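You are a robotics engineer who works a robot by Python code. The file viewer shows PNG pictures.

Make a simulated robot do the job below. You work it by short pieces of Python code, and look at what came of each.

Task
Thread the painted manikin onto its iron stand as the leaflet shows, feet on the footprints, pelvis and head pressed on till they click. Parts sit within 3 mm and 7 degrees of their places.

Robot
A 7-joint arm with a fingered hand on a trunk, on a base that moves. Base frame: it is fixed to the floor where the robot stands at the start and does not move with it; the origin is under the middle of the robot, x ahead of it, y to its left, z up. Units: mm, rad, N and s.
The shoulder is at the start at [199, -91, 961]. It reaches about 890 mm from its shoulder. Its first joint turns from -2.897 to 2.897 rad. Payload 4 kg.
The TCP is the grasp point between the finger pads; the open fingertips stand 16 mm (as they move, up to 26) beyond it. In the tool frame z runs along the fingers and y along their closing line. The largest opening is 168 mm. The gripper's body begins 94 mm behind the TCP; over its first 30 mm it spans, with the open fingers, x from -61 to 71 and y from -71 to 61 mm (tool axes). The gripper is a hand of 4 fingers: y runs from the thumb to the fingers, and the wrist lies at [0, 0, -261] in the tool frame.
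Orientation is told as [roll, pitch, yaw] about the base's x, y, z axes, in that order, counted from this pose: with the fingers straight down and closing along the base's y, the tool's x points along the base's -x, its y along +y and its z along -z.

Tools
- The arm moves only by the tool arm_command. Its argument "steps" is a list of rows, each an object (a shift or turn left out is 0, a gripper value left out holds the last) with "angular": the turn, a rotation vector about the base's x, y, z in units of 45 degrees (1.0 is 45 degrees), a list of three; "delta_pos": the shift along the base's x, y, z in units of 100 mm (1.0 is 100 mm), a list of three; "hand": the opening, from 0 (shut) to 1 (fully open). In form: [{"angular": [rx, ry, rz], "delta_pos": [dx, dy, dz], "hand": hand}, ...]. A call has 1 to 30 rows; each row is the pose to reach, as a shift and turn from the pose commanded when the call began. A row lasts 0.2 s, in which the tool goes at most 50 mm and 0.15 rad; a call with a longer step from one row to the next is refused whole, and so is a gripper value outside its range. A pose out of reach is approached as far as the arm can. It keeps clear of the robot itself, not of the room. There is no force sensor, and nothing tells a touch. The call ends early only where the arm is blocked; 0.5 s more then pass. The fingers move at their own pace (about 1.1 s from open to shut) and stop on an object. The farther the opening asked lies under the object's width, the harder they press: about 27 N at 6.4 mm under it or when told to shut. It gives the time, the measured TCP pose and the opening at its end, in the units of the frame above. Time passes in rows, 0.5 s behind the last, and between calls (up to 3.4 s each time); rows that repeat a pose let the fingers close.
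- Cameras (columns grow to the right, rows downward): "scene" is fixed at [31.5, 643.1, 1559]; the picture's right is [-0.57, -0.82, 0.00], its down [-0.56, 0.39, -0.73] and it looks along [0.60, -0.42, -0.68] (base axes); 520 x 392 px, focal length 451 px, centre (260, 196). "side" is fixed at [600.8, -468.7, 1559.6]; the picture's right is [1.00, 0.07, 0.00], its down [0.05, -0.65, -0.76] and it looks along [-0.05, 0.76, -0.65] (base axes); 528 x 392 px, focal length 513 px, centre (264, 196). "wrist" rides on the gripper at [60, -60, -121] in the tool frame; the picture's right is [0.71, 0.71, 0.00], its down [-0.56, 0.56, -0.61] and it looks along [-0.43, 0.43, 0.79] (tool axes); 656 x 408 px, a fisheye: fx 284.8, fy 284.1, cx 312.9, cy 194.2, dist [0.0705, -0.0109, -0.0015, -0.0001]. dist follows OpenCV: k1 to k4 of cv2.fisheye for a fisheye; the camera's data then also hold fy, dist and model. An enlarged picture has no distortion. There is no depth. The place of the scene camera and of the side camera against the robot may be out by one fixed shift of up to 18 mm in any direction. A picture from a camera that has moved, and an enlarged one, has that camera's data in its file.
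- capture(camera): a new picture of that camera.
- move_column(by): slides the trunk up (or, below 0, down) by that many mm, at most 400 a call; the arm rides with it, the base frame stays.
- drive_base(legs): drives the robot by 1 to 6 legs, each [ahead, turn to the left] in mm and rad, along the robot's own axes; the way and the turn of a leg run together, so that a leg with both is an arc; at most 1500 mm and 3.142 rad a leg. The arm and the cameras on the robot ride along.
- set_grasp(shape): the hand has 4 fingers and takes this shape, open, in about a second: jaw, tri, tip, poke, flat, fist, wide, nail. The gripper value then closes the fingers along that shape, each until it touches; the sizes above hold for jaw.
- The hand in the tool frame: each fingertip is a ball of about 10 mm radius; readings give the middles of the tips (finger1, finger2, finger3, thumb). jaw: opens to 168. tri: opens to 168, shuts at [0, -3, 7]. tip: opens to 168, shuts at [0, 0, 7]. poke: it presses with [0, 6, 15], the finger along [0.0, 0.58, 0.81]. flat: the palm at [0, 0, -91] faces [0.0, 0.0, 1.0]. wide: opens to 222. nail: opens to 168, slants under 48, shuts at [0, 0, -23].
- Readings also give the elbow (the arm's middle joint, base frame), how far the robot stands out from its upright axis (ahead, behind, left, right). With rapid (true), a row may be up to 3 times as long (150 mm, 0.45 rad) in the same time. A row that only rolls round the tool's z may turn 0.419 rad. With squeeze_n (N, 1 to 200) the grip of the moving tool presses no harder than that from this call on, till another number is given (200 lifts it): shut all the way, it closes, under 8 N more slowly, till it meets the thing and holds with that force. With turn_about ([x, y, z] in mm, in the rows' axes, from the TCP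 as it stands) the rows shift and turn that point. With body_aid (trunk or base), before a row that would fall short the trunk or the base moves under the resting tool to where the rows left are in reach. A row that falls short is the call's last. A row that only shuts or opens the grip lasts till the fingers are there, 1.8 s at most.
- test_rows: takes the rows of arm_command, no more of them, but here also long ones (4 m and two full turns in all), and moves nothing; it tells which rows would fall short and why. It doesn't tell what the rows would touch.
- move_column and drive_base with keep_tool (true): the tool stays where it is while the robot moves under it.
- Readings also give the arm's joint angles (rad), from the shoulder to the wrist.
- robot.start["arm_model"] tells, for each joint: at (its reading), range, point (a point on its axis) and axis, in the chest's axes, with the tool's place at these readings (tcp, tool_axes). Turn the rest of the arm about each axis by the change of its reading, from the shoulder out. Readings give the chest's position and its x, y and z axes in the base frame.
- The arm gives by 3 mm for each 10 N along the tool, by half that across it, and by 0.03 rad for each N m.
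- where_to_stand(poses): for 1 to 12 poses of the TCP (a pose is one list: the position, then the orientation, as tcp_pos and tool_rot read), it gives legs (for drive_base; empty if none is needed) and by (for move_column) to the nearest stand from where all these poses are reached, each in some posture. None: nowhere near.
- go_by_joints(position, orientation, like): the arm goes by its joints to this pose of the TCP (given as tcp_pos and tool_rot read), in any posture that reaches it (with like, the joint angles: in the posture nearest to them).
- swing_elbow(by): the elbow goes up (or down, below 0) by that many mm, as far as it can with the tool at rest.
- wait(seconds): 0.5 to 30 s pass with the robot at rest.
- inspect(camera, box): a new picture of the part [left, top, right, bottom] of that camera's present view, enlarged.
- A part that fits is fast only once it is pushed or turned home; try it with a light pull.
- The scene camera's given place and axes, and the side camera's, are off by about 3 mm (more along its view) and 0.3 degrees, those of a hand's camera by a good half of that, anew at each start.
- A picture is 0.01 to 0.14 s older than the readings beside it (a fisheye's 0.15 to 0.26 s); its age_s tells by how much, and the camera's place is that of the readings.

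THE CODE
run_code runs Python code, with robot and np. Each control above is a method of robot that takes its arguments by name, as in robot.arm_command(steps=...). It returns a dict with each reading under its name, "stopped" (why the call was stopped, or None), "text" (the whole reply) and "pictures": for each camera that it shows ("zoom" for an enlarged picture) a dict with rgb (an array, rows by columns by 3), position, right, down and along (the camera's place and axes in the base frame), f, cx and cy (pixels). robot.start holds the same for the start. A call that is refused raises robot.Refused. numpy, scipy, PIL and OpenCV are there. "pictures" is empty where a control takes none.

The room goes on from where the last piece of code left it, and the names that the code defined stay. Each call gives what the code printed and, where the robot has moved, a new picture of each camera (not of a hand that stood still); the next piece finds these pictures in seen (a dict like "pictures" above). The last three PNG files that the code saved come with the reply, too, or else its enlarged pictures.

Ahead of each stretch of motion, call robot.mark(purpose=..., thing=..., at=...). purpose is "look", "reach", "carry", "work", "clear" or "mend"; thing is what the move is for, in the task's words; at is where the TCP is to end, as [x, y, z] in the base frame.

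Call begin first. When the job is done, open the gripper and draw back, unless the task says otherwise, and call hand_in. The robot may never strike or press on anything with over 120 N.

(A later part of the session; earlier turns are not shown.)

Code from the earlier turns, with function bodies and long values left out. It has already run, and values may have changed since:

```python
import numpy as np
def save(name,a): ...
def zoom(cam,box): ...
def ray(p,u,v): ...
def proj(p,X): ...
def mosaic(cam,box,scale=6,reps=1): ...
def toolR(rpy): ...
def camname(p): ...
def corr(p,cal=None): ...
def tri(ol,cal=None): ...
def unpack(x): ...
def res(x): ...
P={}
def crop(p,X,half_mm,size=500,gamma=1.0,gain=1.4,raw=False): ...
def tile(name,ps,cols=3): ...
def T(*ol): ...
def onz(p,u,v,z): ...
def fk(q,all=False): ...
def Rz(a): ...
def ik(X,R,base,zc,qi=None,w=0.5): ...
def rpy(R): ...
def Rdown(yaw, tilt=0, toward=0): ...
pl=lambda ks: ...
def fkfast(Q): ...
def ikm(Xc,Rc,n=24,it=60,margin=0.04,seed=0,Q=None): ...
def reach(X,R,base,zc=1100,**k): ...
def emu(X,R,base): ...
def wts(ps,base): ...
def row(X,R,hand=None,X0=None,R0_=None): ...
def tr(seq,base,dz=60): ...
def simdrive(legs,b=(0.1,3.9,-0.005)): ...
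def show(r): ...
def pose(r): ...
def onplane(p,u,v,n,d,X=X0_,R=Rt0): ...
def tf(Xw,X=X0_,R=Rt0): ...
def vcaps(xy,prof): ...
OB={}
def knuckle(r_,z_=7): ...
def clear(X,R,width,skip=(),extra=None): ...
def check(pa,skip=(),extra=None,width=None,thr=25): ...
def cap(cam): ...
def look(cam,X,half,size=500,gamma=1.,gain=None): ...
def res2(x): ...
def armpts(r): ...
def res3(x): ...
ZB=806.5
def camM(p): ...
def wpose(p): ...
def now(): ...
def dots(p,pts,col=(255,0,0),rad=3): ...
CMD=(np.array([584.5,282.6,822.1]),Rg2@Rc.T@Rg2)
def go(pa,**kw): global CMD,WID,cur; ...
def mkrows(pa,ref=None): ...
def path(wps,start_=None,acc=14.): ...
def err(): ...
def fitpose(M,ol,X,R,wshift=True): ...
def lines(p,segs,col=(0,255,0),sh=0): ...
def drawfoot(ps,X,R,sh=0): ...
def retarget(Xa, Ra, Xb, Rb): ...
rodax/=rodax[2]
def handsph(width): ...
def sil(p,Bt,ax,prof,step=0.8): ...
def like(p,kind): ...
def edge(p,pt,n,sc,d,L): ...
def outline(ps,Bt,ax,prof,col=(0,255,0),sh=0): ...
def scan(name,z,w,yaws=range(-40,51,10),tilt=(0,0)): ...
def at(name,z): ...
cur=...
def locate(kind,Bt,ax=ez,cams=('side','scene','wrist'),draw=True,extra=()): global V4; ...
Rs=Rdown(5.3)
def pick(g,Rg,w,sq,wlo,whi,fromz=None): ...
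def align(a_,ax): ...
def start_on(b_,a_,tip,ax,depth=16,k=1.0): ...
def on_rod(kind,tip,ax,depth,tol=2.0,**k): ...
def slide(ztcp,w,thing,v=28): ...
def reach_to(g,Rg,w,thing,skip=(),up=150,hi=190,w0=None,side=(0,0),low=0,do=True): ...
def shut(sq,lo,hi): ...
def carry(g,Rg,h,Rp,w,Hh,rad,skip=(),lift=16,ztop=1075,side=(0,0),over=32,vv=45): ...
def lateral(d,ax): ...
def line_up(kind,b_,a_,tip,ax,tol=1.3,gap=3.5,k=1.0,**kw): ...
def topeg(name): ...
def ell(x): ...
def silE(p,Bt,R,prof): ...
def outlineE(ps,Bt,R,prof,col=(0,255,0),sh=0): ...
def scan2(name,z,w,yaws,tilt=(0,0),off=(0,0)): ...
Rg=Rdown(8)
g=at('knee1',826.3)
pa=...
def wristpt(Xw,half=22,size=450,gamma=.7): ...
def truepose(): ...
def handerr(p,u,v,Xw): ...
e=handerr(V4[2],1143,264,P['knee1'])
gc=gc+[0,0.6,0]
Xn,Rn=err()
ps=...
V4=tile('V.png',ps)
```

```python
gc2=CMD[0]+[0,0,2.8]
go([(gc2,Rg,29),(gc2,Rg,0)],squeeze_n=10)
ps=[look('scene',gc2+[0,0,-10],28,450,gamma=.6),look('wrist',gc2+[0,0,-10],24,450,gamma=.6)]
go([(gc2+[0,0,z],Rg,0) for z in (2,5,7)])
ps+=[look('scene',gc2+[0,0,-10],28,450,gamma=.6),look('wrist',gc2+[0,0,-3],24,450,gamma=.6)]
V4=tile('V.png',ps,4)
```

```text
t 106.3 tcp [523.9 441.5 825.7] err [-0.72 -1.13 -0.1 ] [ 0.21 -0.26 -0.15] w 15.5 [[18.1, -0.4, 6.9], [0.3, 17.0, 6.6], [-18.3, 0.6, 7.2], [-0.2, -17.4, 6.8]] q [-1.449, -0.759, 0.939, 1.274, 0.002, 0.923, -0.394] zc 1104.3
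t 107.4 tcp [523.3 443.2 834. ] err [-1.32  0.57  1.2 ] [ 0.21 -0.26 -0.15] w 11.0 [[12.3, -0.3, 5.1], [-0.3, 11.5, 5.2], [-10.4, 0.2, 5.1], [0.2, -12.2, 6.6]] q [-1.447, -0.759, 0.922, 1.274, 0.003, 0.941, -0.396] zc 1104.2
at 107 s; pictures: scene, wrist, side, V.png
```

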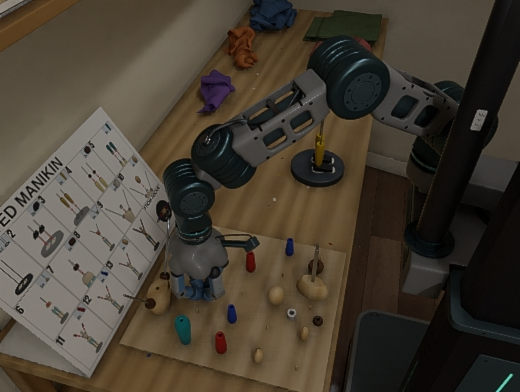

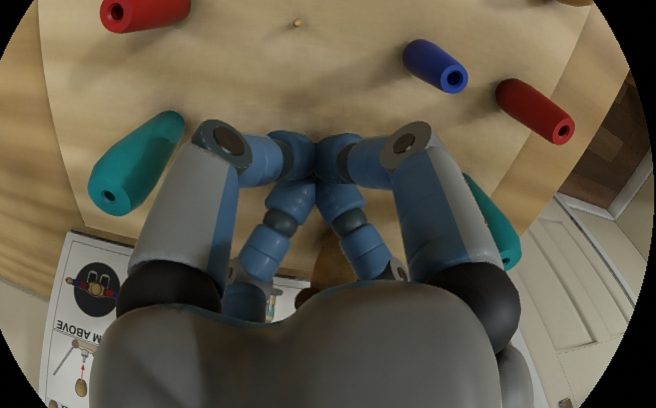

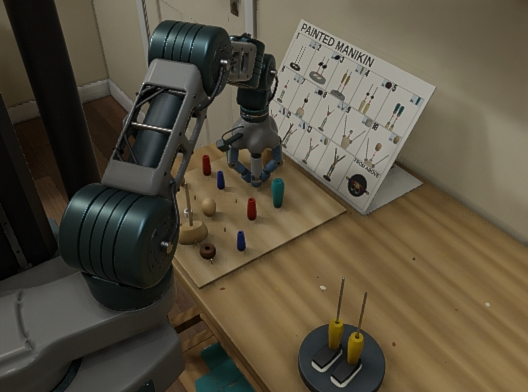

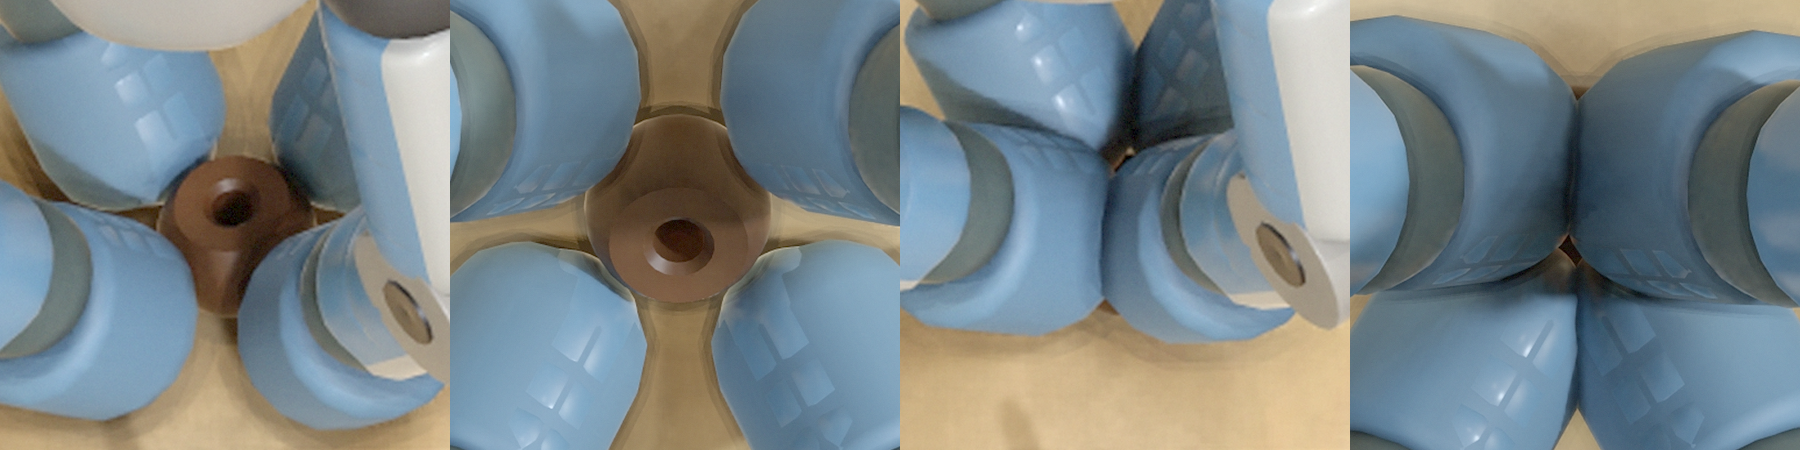

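```python
g3=np.array([gc2[0],gc2[1]-0.3,827.0])
go([(CMD[0],Rg,28)])
go([(g3+[0,0,2.5],Rg,28),(g3,Rg,28),(g3,Rg,28)])
go([(g3,Rg,0)],squeeze_n=12)
go([(g3,Rg,0)]*2)
ps=[look('scene',g3+[0,0,-10],24,450,gamma=.6),look('wrist',g3+[0,0,-10],24,450,gamma=.6)]
if np.mean(np.linalg.norm(np.array(cur['fingertips'])[:,:2],axis=1))>15:
    go([(g3+[0,0,z],Rg,0) for z in (1,2)])
    ps+=[look('scene',g3+[0,0,-10],24,450,gamma=.6),look('wrist',g3+[0,0,-8],24,450,gamma=.6)]
V4=tile('V.png',ps,4)
```

```text
t 108.1 tcp [523.5 442.1 833. ] err [-1.12 -0.53  0.2 ] [ 0.21 -0.26 -0.15] w 30.3 [[24.7, 0.0, 5.9], [0.3, 24.4, 6.5], [-25.2, -0.1, 5.6], [0.3, -23.6, 6.5]] q [-1.447, -0.759, 0.923, 1.276, 0.003, 0.939, -0.396] zc 1104.2
t 108.9 tcp [523.  441.3 828.6] err [-1.62 -1.03  1.6 ] [ 0.1  -0.28 -0.15] w 29.6 [[24.3, -0.4, 5.5], [-0.2, 24.5, 6.7], [-23.5, -0.6, 6.3], [0.3, -23.6, 6.5]] q [-1.445, -0.763, 0.932, 1.279, 0.003, 0.925, -0.396] zc 1104.3
t 110.2 tcp [524.3 441.4 829.3] err [-0.32 -0.93  2.3 ] [ 0.36 -0.07 -0.26] w 15.3 [[14.5, -0.2, 5.8], [0.3, 12.9, 5.9], [-13.6, -0.3, 4.9], [0.3, -15.2, 5.0]] q [-1.445, -0.761, 0.93, 1.279, 0.003, 0.927, -0.396] zc 1104.4
t 110.8 tcp [523.1 441.7 832.8] err [-1.52 -0.63  5.8 ] [ 0.49 -0.22 -0.21] w 13.7 [[9.5, -0.6, 3.5], [0.1, 10.1, 4.1], [-9.9, -0.2, 2.9], [-0.5, -12.3, 4.5]] q [-1.445, -0.761, 0.925, 1.278, 0.003, 0.93, -0.396] zc 1104.3
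at 111 s; pictures: scene, wrist, side, V.png
```

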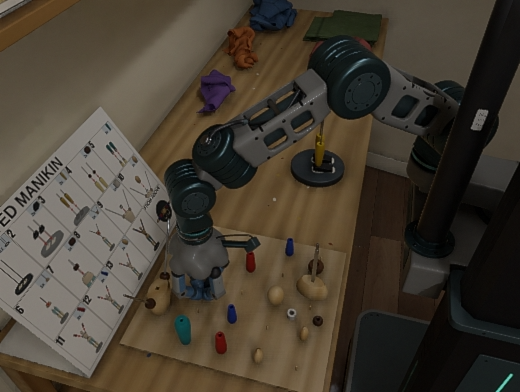

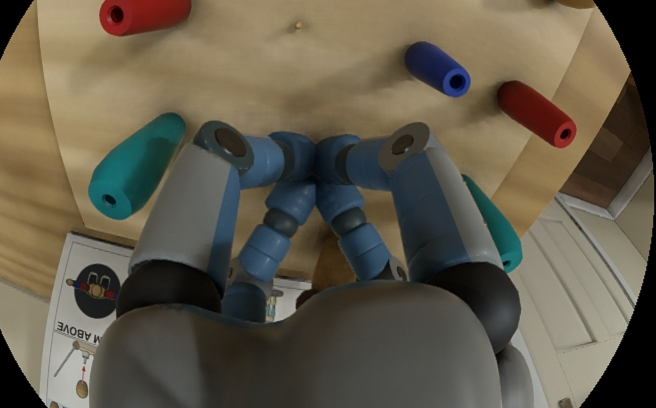

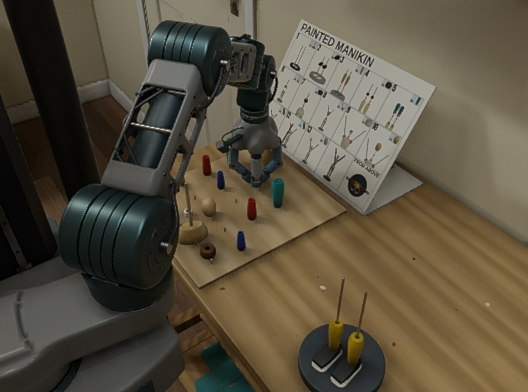

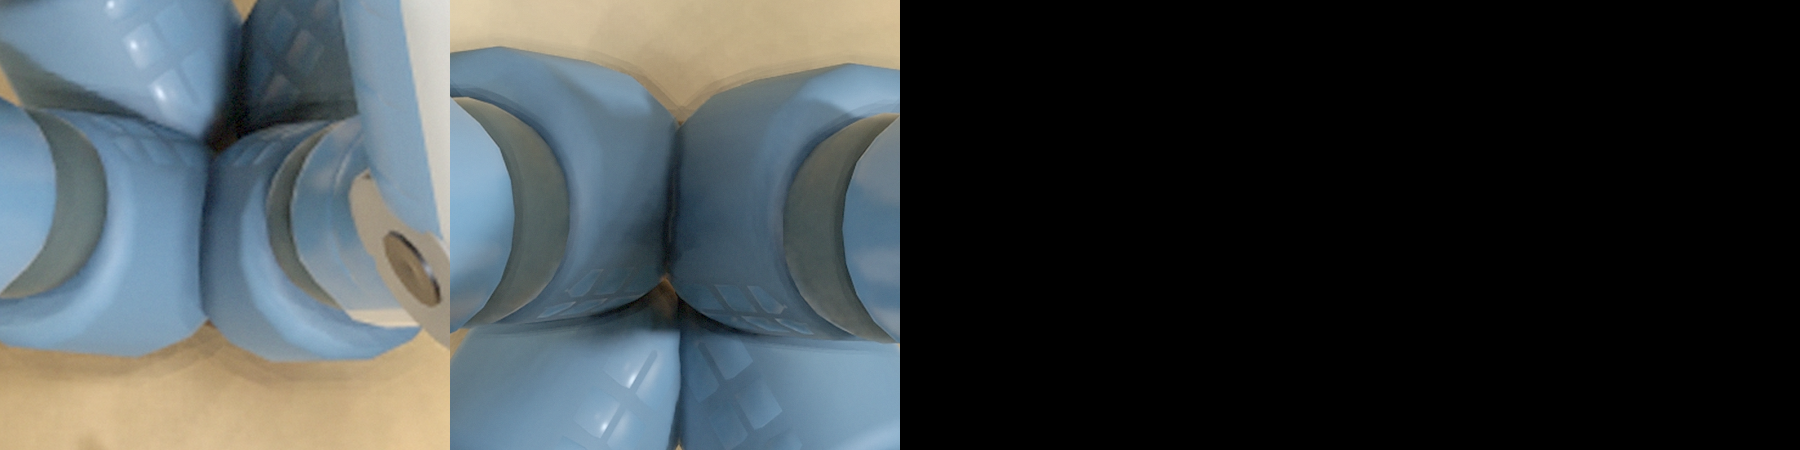

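```python
g3=np.array([524.6,442.4,824.3])
go([(CMD[0],Rg,27)])
go([(g3,Rg,27),(g3,Rg,27),(g3,Rg,16.5),(g3,Rg,16.5)],squeeze_n=10)
ps=[look('scene',g3+[0,0,-10],24,450,gamma=.6),look('wrist',g3+[0,0,-10],24,450,gamma=.6)]
go([(g3+[0,0,z],Rg,16.5) for z in (2,4.5,7)])
ps+=[look('scene',g3+[0,0,-10],24,450,gamma=.6),look('wrist',g3+[0,0,-4],24,450,gamma=.6)]
V4=tile('V.png',ps,4)
```

```text
t 112.1 tcp [523.3 441.  827.2] err [-1.32 -1.33  0.2 ] [ 0.26 -0.2  -0.15] w 28.7 [[24.0, 0.0, 7.1], [0.2, 23.9, 7.0], [-23.7, -0.2, 6.4], [0.6, -23.0, 5.8]] q [-1.445, -0.761, 0.934, 1.279, 0.003, 0.925, -0.396] zc 1104.2
t 113.7 tcp [524.3 441.3 825.1] err [-0.3 -1.1  0.8] [ 0.26 -0.2  -0.15] w 20.6 [[15.4, -0.8, 5.2], [-0.6, 15.9, 6.5], [-17.2, 0.0, 5.0], [0.0, -17.3, 6.0]] q [-1.447, -0.761, 0.939, 1.278, 0.003, 0.92, -0.394] zc 1104.2
t 114.8 tcp [523.  442.  832.7] err [-1.6 -0.4  1.4] [ 0.37 -0.18 -0.15] w 18.1 [[11.4, 0.5, 3.0], [-0.2, 10.1, 3.2], [-11.6, -0.4, 3.9], [0.2, -13.9, 4.2]] q [-1.445, -0.761, 0.923, 1.278, 0.003, 0.934, -0.396] zc 1104.2
at 115 s; pictures: scene, wrist, side, V.png
```

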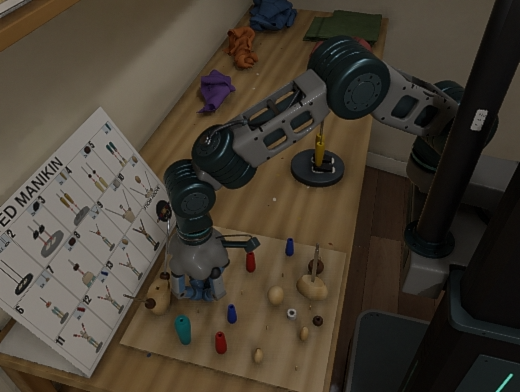

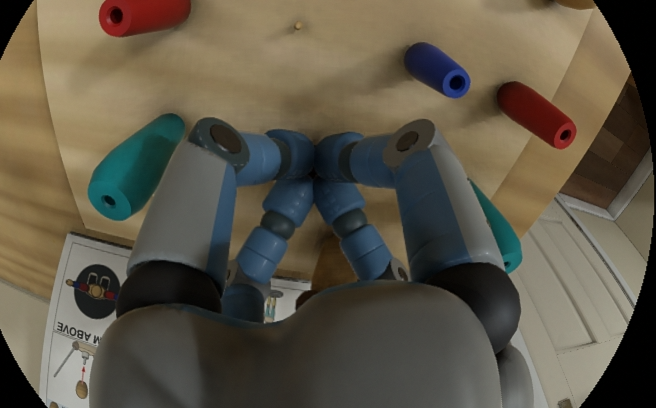

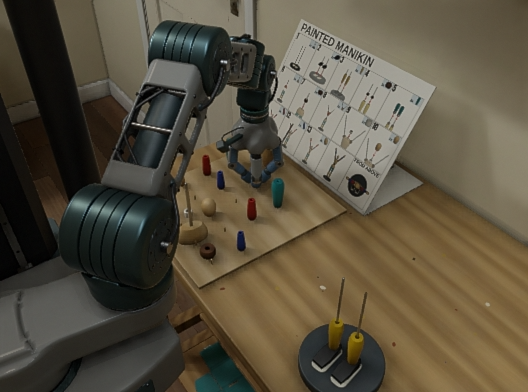

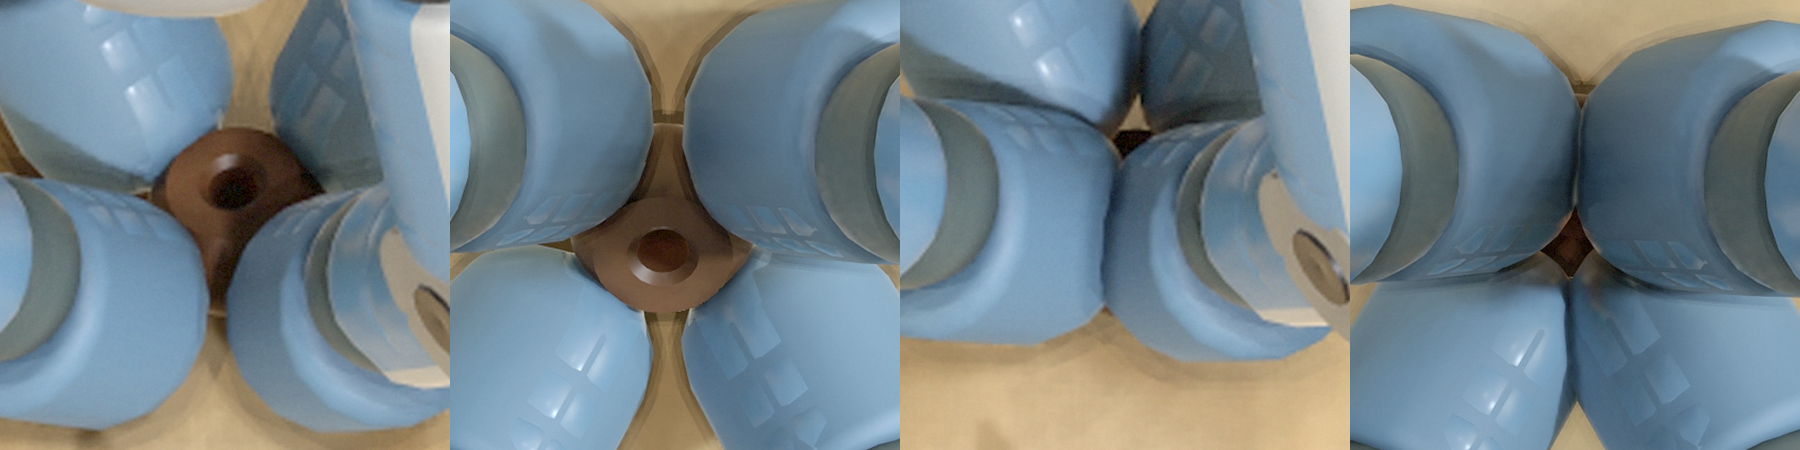

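```python
g3=np.array([525.3,441.9,825.0])
go([(CMD[0],Rg,24)])
go([(g3+[0,0,1],Rg,24),(g3,Rg,24),(g3,Rg,24)])
go([(g3,Rg,0)],squeeze_n=1)
go([(g3-[0,0,4],Rg,0),(g3-[0,0,7.5],Rg,0)])
ps=[look('scene',g3+[0,0,-10],24,450,gamma=.6),look('wrist',g3+[0,0,-10],24,450,gamma=.6)]
go([(g3+[0,0,z],Rg,0) for z in (-3,1,5)])
ps+=[look('scene',g3+[0,0,-10],24,450,gamma=.6),look('wrist',g3+[0,0,-5],24,450,gamma=.6)]
for p in ps: dots(p,[P['knee1']],(255,255,0))
V4=tile('V.png',ps,4)
```

```text
t 115.9 tcp [523.8 441.8 830.9] err [-0.8 -0.6 -0.4] [ 0.26 -0.2  -0.15] w 23.4 [[14.9, 0.0, 4.2], [0.1, 15.2, 2.9], [-15.1, 0.1, 3.9], [-0.9, -17.8, 5.2]] q [-1.447, -0.759, 0.927, 1.278, 0.003, 0.934, -0.396] zc 1104.2
t 116.6 tcp [523.3 441.4 825.4] err [-2.  -0.5  0.4] [ 0.2  -0.2  -0.15] w 24.0 [[20.8, 0.6, 5.9], [-0.3, 21.3, 7.5], [-20.8, 0.0, 5.8], [0.3, -20.6, 7.3]] q [-1.447, -0.759, 0.939, 1.276, 0.003, 0.923, -0.396] zc 1104.3
t 117.5 tcp [523.3 441.5 825.8] err [-2.  -0.4  0.8] [ 0.26 -0.2  -0.15] w 15.5 [[17.7, -0.4, 6.7], [-0.4, 17.8, 7.0], [-18.6, -0.4, 6.9], [-0.5, -17.8, 7.1]] q [-1.447, -0.759, 0.939, 1.276, 0.003, 0.923, -0.396] zc 1104.3
t 118.3 tcp [523.3 441.9 825.1] err [-2.   0.   7.6] [ 0.39 -0.29 -0.15] w 17.6 [[18.1, -0.1, 6.3], [-0.4, 17.8, 7.0], [-18.6, -0.4, 6.9], [-0.1, -17.4, 6.6]] q [-1.449, -0.757, 0.944, 1.271, 0.003, 0.92, -0.396] zc 1105.3
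t 119.4 tcp [524.9 441.4 829.6] err [-0.4 -0.5 -0.4] [ 0.26 -0.2  -0.15] w 17.6 [[18.1, -0.1, 6.3], [-0.4, 17.8, 7.0], [-17.0, 0.2, 6.2], [-0.4, -18.0, 7.3]] q [-1.449, -0.757, 0.932, 1.272, 0.003, 0.932, -0.396] zc 1104.6
at 119 s; pictures: scene, wrist, side, V.png
```

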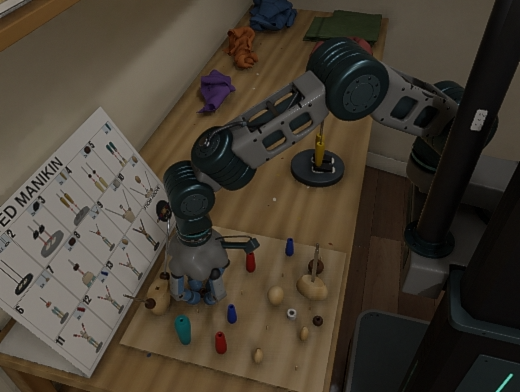

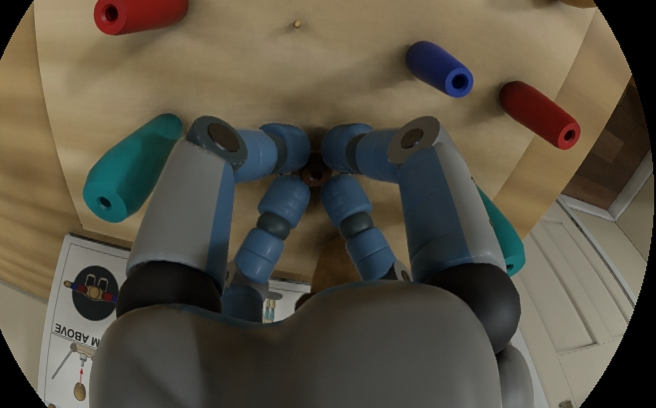

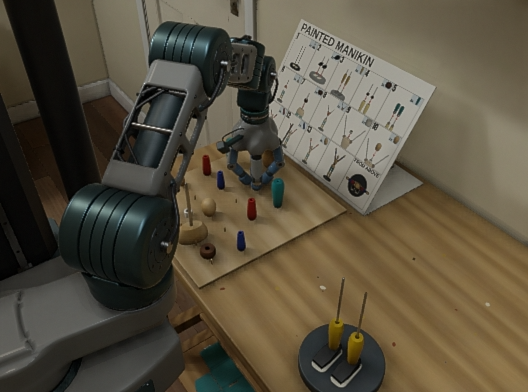

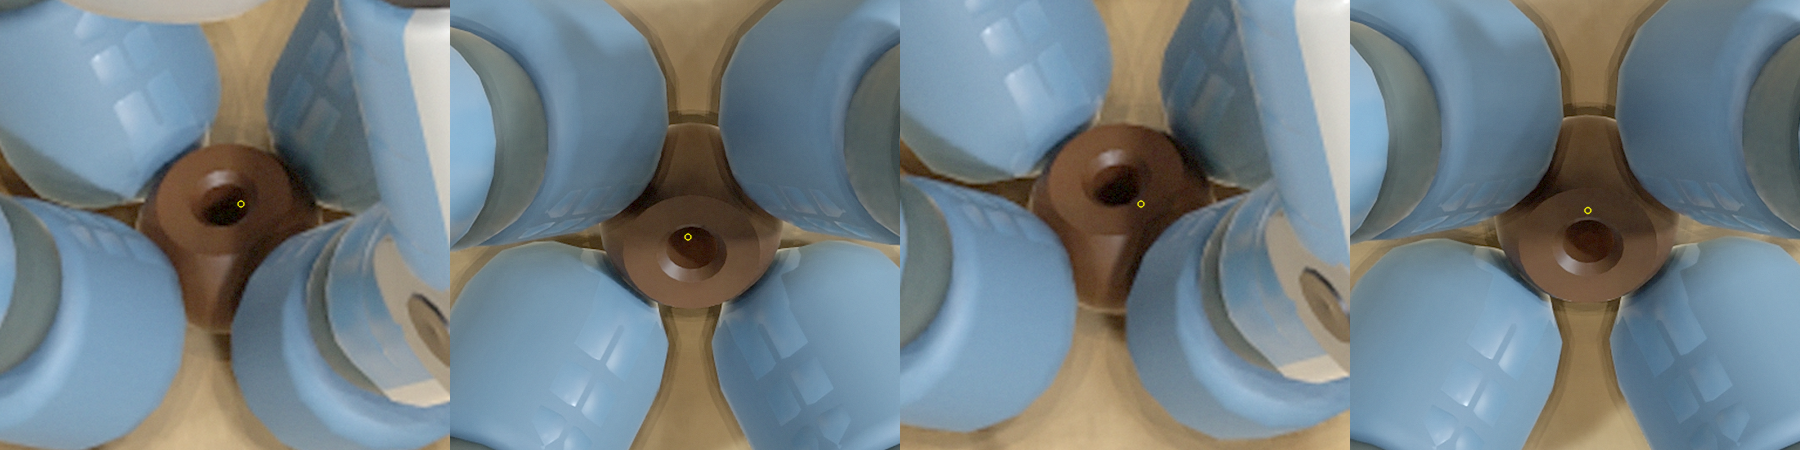

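```python
robot.mark(purpose='carry',thing='knee',at=[714.5,-11.7,925])
go([(g3+[0,0,z],Rg,0) for z in (9,15,22,28)])
Xn,Rn=now()
ps=[look('scene',Xn+[0,0,-10],24,450,gamma=.6),look('wrist',Xn+[0,0,-10],24,450,gamma=.6)]
V4=tile('V.png',ps,2)
```

```text
t 120.5 tcp [523.7 441.9 852.4] err [-1.6  0.  -0.6] [ 0.26 -0.2  -0.15] w 17.6 [[18.1, -0.1, 6.3], [-0.4, 17.8, 7.0], [-17.0, 0.2, 6.2], [-0.4, -18.0, 7.3]] q [-1.445, -0.759, 0.883, 1.274, 0.003, 0.979, -0.396] zc 1104.6
at 121 s; pictures: scene, wrist, side, V.png
```

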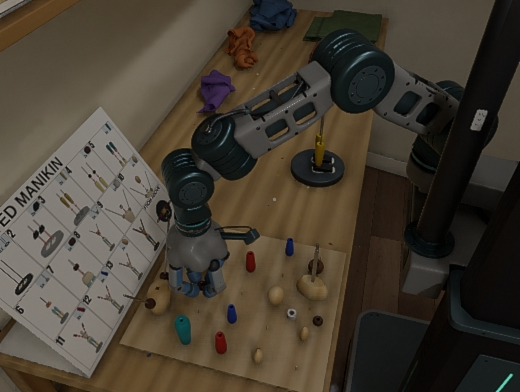

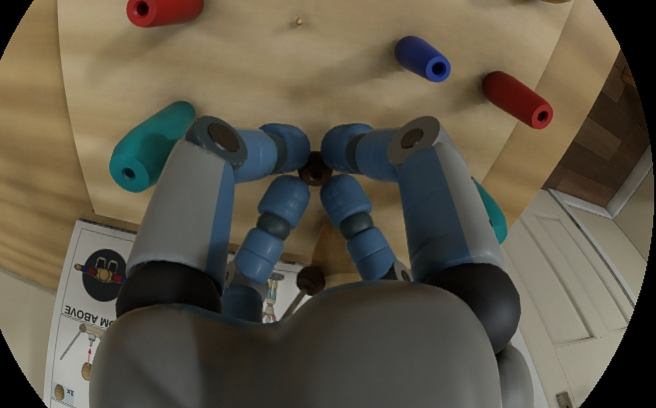

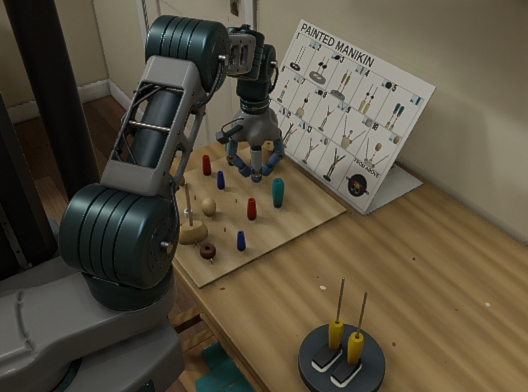

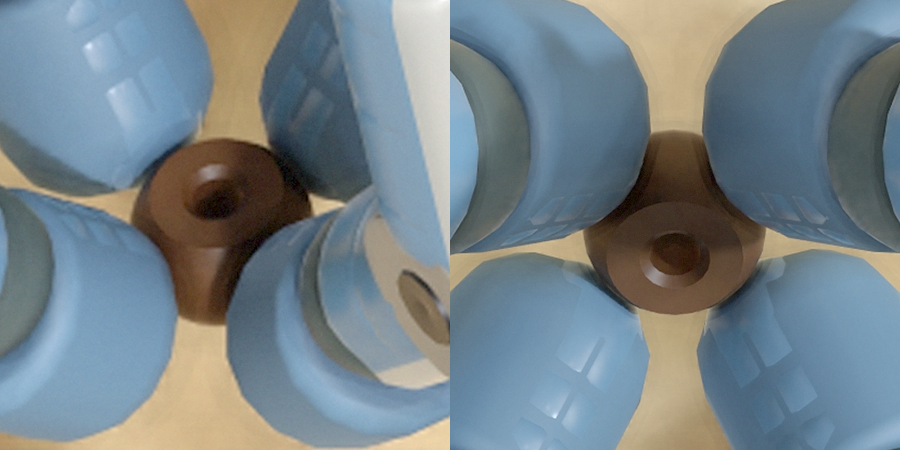

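```python
topeg('knee1');h=P['rodRtop']+[0.8,0.6,5.5+18.7]
pa=path([(CMD[0]+[-3,-8,70],Rg,0,30,45),(CMD[0]+[10,-60,205],Rg,0,80,45),(h+[0,0,28],Rs,0,26,45),(h,Rs,0,0,16)])
if check(pa,width=17):
    go(pa);Xn,Rn=err()
    ps=[look('scene',Xn+[0,0,-14],24,450,gamma=.6),look('side',Xn+[0,0,-14],24,450,gamma=.6),look('wrist',Xn+[0,0,-14],24,450,gamma=.6)]
    for p in ps: dots(p,[P['rodRtop']],(255,0,255));dots(p,[P['rodRtop']+[0,0,19.5]],(255,255,0))
    V4=tile('V.png',ps,3)
```

```text
19 rows; clearances {'rodR': (np.float64(12.8), 18), 'chest': (np.float64(13.3), 0), 'rodL': (np.float64(18.3), 18)}
every row is in reach
t 124.8 tcp [ 714.6  -11.8 1024. ] err [-0.55 -0.91 -1.11] [ 0.12 -0.1   0.26] w 0.2 [[12.0, 0.8, 8.1], [-0.3, 11.0, 7.8], [-12.7, 0.0, 9.1], [-0.1, -10.3, 8.4]] q [-0.555, -0.82, 0.089, 1.874, 0.0, 1.175, -1.185] zc 1104.7
settled [ 713.69  -11.55 1025.79] err [-1.46 -0.66  0.68] [ 0.01 -0.09  0.27]
at 125 s; pictures: scene, wrist, side, V.png
```

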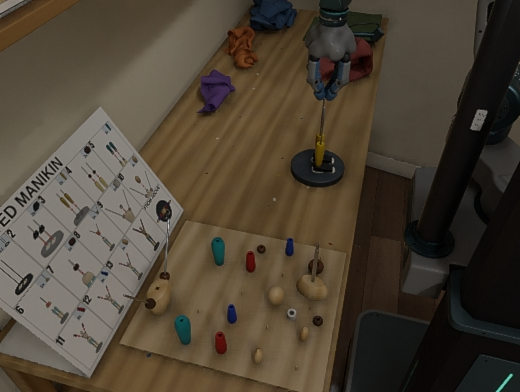

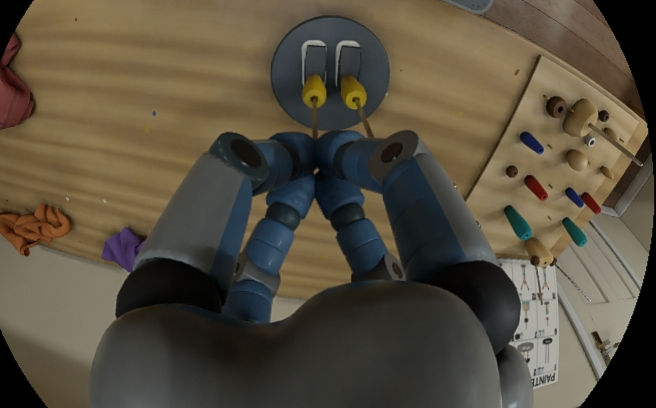

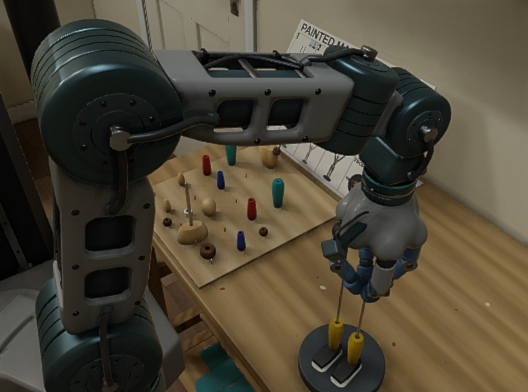

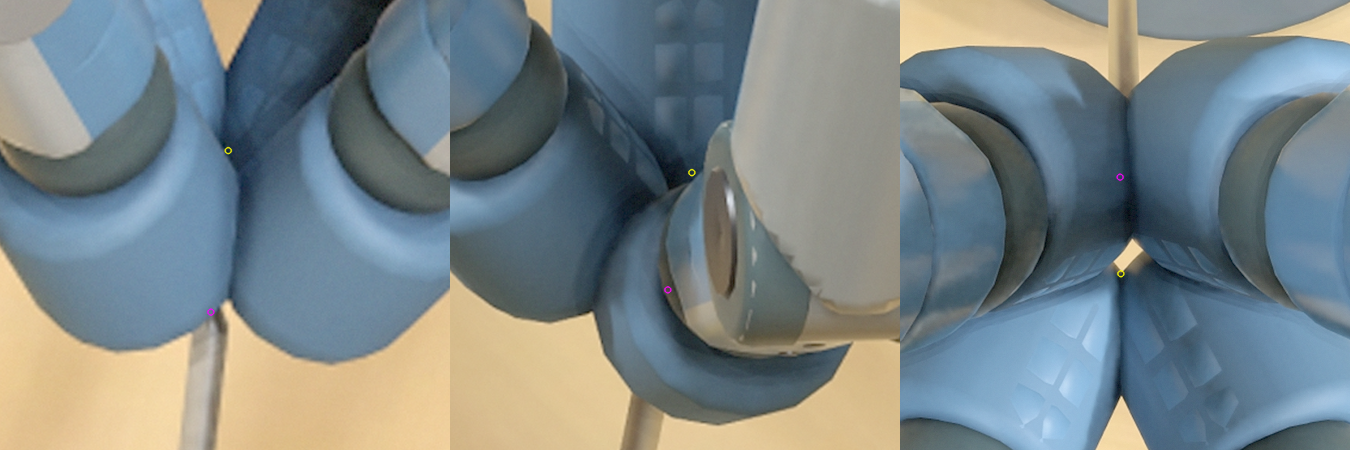

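```python
c_=T((seen['scene'],261.5,249),(seen['side'],263.5,231.5));print(c_)
ps=[look('scene',c_,40,600,gamma=.7),look('side',c_,40,600,gamma=.7),look('wrist',c_,40,600,gamma=.7)]
V4=tile('V.png',ps,3)
```

```text
[552.44 283.51 815.33]
at 125 s; pictures: V.png
```

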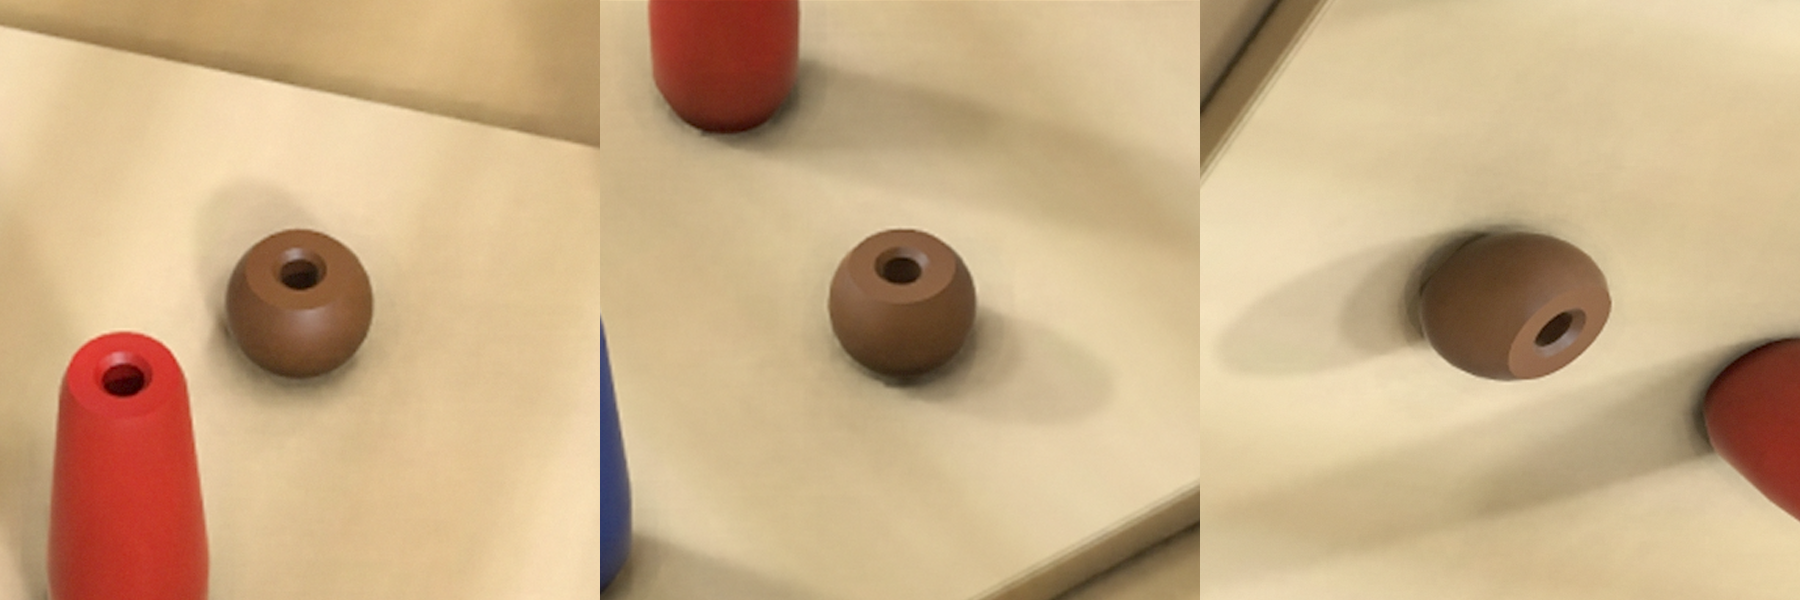

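```python
for k in('p_foot2','peg7'): OB.pop(k,None)
P['knee1']=T((V4[0],300,268),(V4[1],901,266));print(P['knee1']);OB['knee1']=vcaps(P['knee1'],[(7,7.1,9.5)])
scan2('knee1',826,30,range(-20,11,5));scan2('red2',874,20,range(-20,11,10))
Rg=Rdown(-8);g=at('knee1',825.0)
pa=path([(CMD[0]+[-3,3,25],None,30,20,45),(g+[15,-20,190],Rg,30,90,45),(g+[0,0,60],Rg,30,10,35),(g+[0,0,19],Rg,30,0,20)])
if check(pa):
    robot.mark(purpose='mend',thing='knee',at=[float(v) for v in g]);go(pa,squeeze_n=10)
    V4=tile('V.png',[look('wrist',P['knee1'],24,450,gamma=.6)],1)
```

```text
[552.55 283.45 821.71]
-20 [('blue2', 6), ('teal2', 9), ('red2', 14)]
-15 [('teal2', 8), ('blue2', 10), ('red2', 16)]
-10 [('teal2', 9), ('blue2', 15), ('red2', 15)]
-5 [('teal2', 11), ('red2', 12), ('blue2', 19)]
0 [('red2', 9), ('teal2', 14), ('blue2', 22)]
5 [('red2', 4), ('teal2', 17), ('blue2', 22)]
10 [('red2', 0), ('blue2', 19), ('teal2', 21)]
-20 [('teal2', 22), ('spine', 42), ('knee1', 44)]
-10 [('teal2', 25), ('spine', 42), ('knee1', 45)]
0 [('teal2', 25), ('knee1', 43), ('spine', 47)]
10 [('teal2', 21), ('knee1', 42), ('head', 49)]
16 rows; clearances {'knee1': (np.float64(14.0), 15), 'teal2': (np.float64(14.1), 15), 'red2': (np.float64(15.2), 15), 'rodR': (np.float64(16.2), 0), 'board': (np.float64(18.0), 15), 'blue2': (np.float64(19.0), 15), 'rodL': (np.float64(22.8), 1)}
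every row is in reach
t 128.5 tcp [552.6 282.9 843.3] err [ 0.05 -0.55 -0.7 ] [-0.14 -0.15  0.15] w 29.9 [[24.0, -0.4, 7.2], [0.5, 24.9, 6.2], [-24.7, 0.5, 6.4], [0.3, -24.8, 6.7]] q [-1.161, -0.942, 0.572, 1.901, 0.002, 0.67, -0.225] zc 1104.4
at 128 s; pictures: scene, wrist, side, V.png
```

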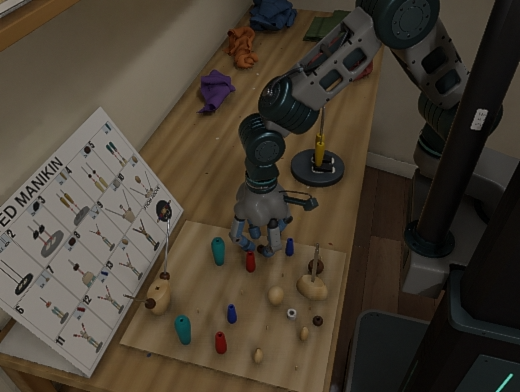

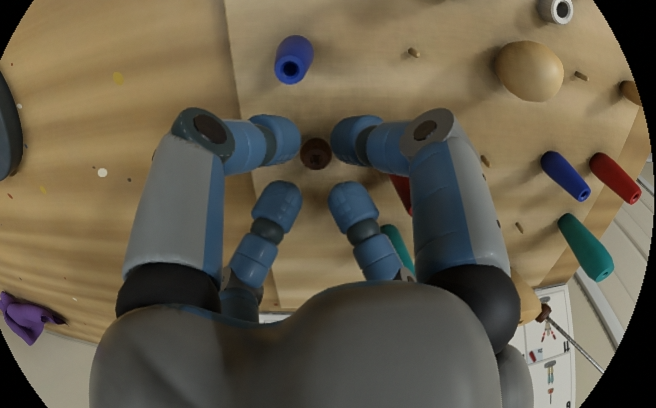

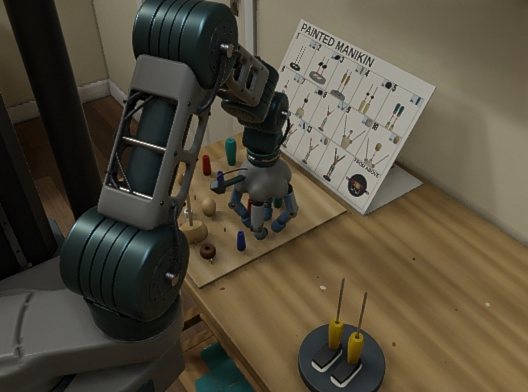

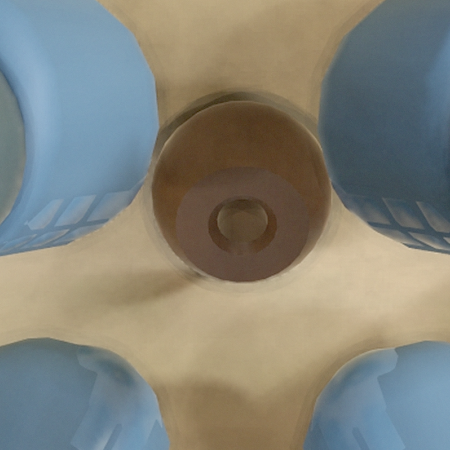

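```python
e=handerr(V4[0],242,224,P['knee1']);ec=np.array([e[0],e[1],0]);gc=g-ec
go(path([(gc+[0,0,3],Rg,27,1,10),(gc,Rg,24,0,4)],acc=8)+[(gc,Rg,24)])
go([(gc,Rg,0)],squeeze_n=1)
rr=lambda: np.mean(np.linalg.norm(np.array(cur['fingertips'])[:,:2],axis=1))
if 16.5<rr()<19.5:
    rt_=at('red2',875.2)-ec
    pa=path([(gc+[0,0,68],Rg,0,16,30),(rt_+[0,0,17],Rg,0,10,30),(rt_+[0,0,5],Rg,0,1,8),(rt_,Rg,0,0,3)],acc=12)
    check(pa,skip=('knee1',),width=17)
    go(pa);Xn,Rn=err()
    ps=[look('scene',at('red2',866),24,450,gamma=.6),look('side',at('red2',866),24,450,gamma=.6),look('wrist',at('red2',866),24,450,gamma=.6)]
    for p in ps: dots(p,[P['red2']+[0,0,15]],(255,255,0));dots(p,Xn+np.array(cur['fingertips'])@Rn.T)
    V4=tile('V.png',ps,3)
```

```text
hand err by picture [-0.61 -1.06 -0.07]
t 129.9 tcp [553.1 286.4 825.8] err [-0.07  1.89  0.8 ] [-0.14 -0.15  0.21] w 23.8 [[16.8, -0.1, 5.0], [-0.3, 16.0, 3.9], [-16.9, -0.6, 5.5], [-0.2, -18.7, 6.1]] q [-1.164, -0.937, 0.621, 1.89, 0.003, 0.63, -0.227] zc 1104.5
t 130.6 tcp [552.9 286.3 826.1] err [-0.27  1.79  1.1 ] [-0.02 -0.17  0.21] w 16.1 [[20.8, 0.0, 6.0], [0.3, 18.1, 8.0], [-20.9, 0.1, 5.6], [-0.5, -17.5, 6.6]] q [-1.162, -0.939, 0.62, 1.894, 0.002, 0.627, -0.225] zc 1104.4
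10 rows; clearances {'red2': (np.float64(4.7), 9), 'board': (np.float64(5.3), 0), 'teal2': (np.float64(13.7), 0), 'blue2': (np.float64(18.4), 0)}
every row is in reach
t 132.9 tcp [523.3 329.8 875.7] err [-1.71 -1.09  0.5 ] [-0.19 -0.15  0.21] w 18.5 [[20.1, -0.4, 6.8], [-0.3, 17.7, 6.8], [-20.0, 0.1, 6.3], [-0.5, -17.5, 6.6]] q [-1.262, -0.923, 0.555, 1.782, 0.003, 0.806, -0.143] zc 1104.4
settled [523.24 329.84 876.66] err [-1.77 -1.04  1.46] [-0.09 -0.03  0.22]
at 133 s; pictures: scene, wrist, side, V.png
```

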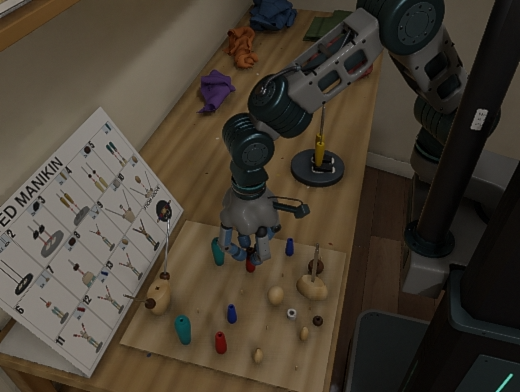

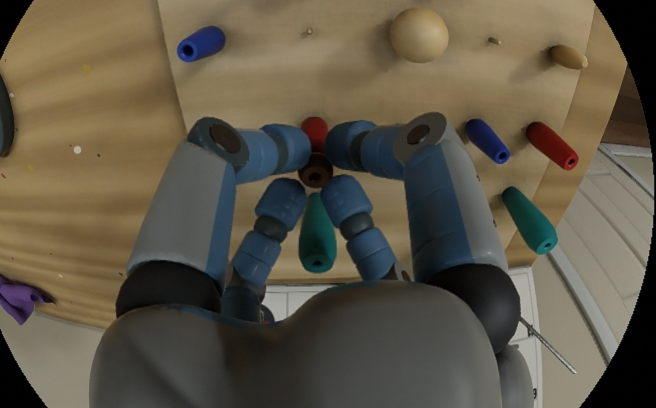

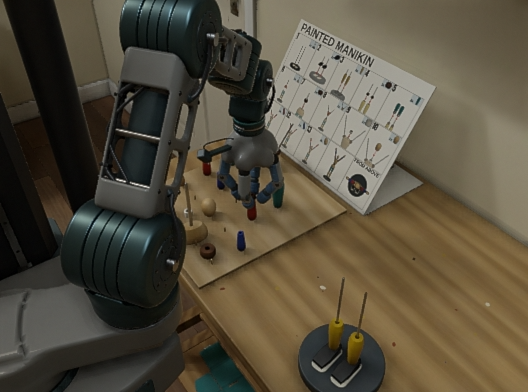

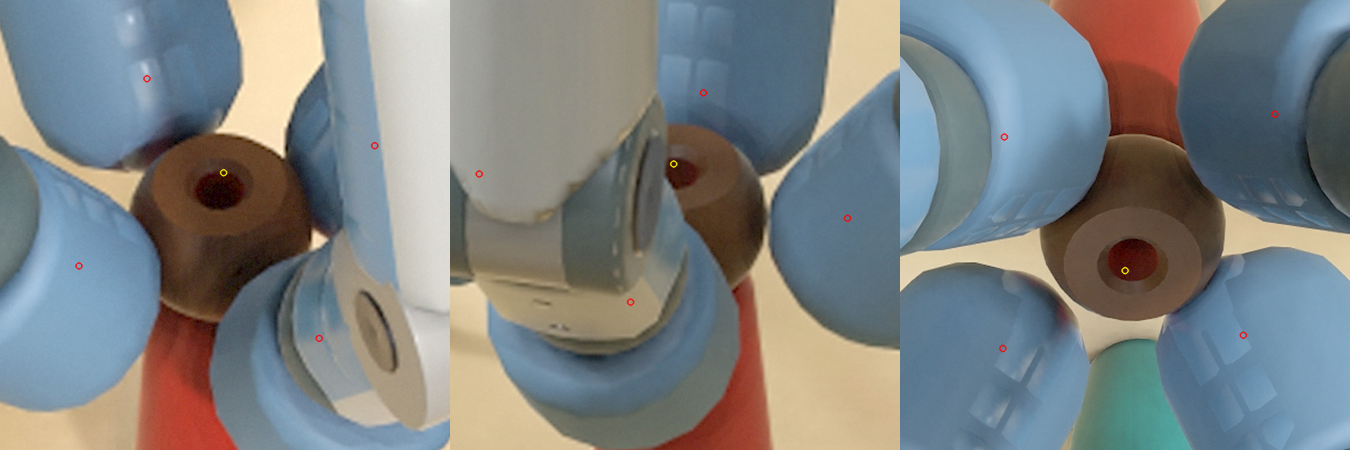

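```python
go([(CMD[0]+[0.4,0,-1.5],Rg,0),(CMD[0]+[0.6,0,-2.8],Rg,0)]);Xn,Rn=err()
ps=[look('scene',at('red2',866),24,450,gamma=.6),look('side',at('red2',866),24,450,gamma=.6),look('wrist',at('red2',866),24,450,gamma=.6)]
for p in ps: dots(p,[P['red2']+[0,0,14]],(255,255,0));dots(p,Xn+np.array(cur['fingertips'])@Rn.T)
V4=tile('V.png',ps,3)
```

```text
t 133.5 tcp [525.6 330.  873.6] err [-0.01 -0.89  1.2 ] [-0.19 -0.15  0.21] w 18.5 [[20.1, -0.4, 6.8], [-0.3, 17.7, 6.8], [-20.0, 0.1, 6.3], [-0.5, -17.5, 6.6]] q [-1.26, -0.923, 0.56, 1.784, 0.003, 0.799, -0.145] zc 1104.4
settled [523.45 329.22 873.17] err [-2.15 -1.67  0.77] [-0.09 -0.04  0.11]
at 134 s; pictures: scene, wrist, side, V.png
```

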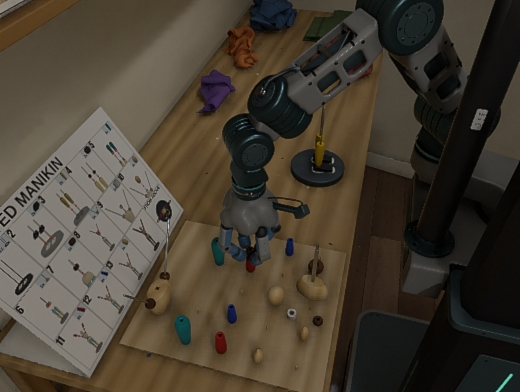

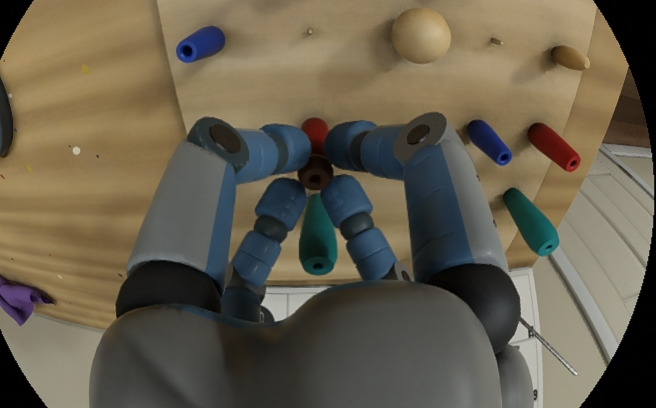

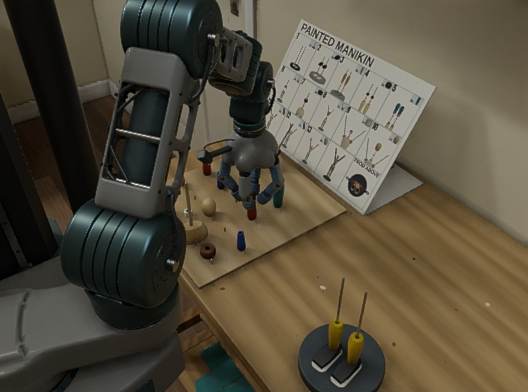

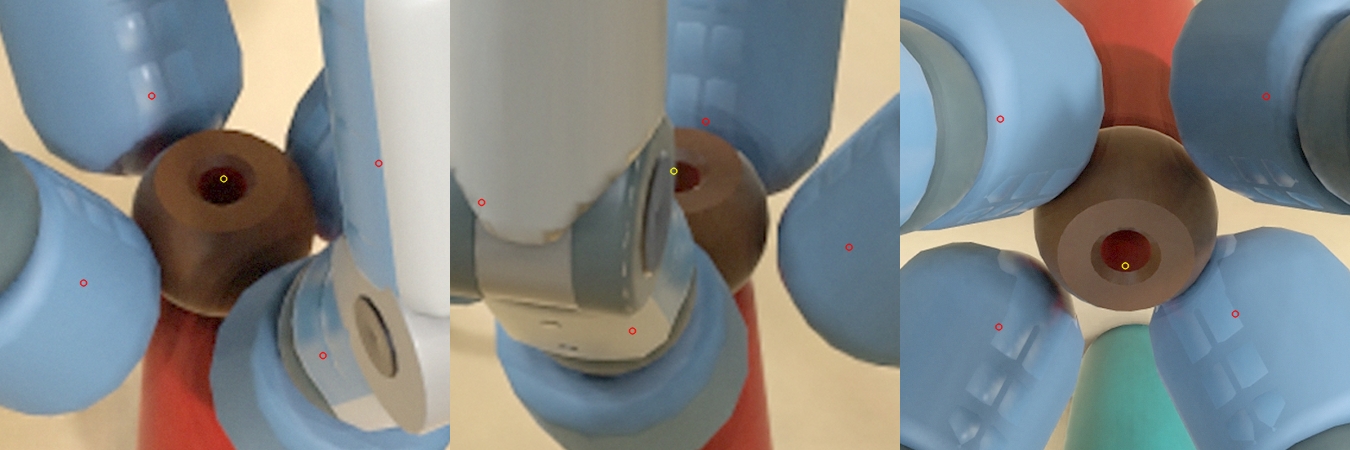

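```python
go([(CMD[0],Rg,25)]);go([(CMD[0],Rg,0)],squeeze_n=1.2)
if 17<rr()<20:
    go([(CMD[0]+[0,0,z],Rg,0) for z in (3,9)])
Xn,Rn=err()
ps=[look('scene',Xn-[0,0,7],24,450,gamma=.6),look('side',Xn-[0,0,7],24,450,gamma=.6),look('wrist',Xn-[0,0,7],24,450,gamma=.6)]
for p in ps: dots(p,[Xn+[0,0,0.5]],(255,255,0));dots(p,Xn+np.array(cur['fingertips'])@Rn.T)
V4=tile('V.png',ps,3)
```

```text
t 134.5 tcp [525.5 330.2 873.7] err [-0.11 -0.69  1.3 ] [-0.19 -0.15  0.21] w 23.0 [[21.3, 0.2, 7.3], [0.0, 22.3, 7.1], [-20.9, -0.1, 6.4], [0.8, -22.4, 6.6]] q [-1.26, -0.923, 0.56, 1.784, 0.003, 0.799, -0.145] zc 1104.4
t 135.2 tcp [525.5 330.2 873.9] err [-0.11 -0.69  1.5 ] [-0.19 -0.15  0.21] w 14.1 [[17.7, 0.2, 6.7], [0.6, 19.0, 6.9], [-17.8, 0.1, 7.4], [0.6, -18.4, 6.5]] q [-1.26, -0.923, 0.559, 1.784, 0.003, 0.799, -0.145] zc 1104.4
t 136.0 tcp [523.1 329.1 881.8] err [-2.51 -1.79  0.4 ] [-0.14 -0.15  0.21] w 14.9 [[17.7, 0.2, 6.7], [0.6, 19.0, 6.9], [-17.7, 0.6, 7.2], [-0.4, -17.5, 7.0]] q [-1.26, -0.925, 0.539, 1.782, 0.003, 0.82, -0.145] zc 1104.4
settled [522.48 329.24 881.91] err [-3.13 -1.65  0.51] [-0.23 -0.1   0.22]
at 136 s; pictures: scene, wrist, side, V.png
```

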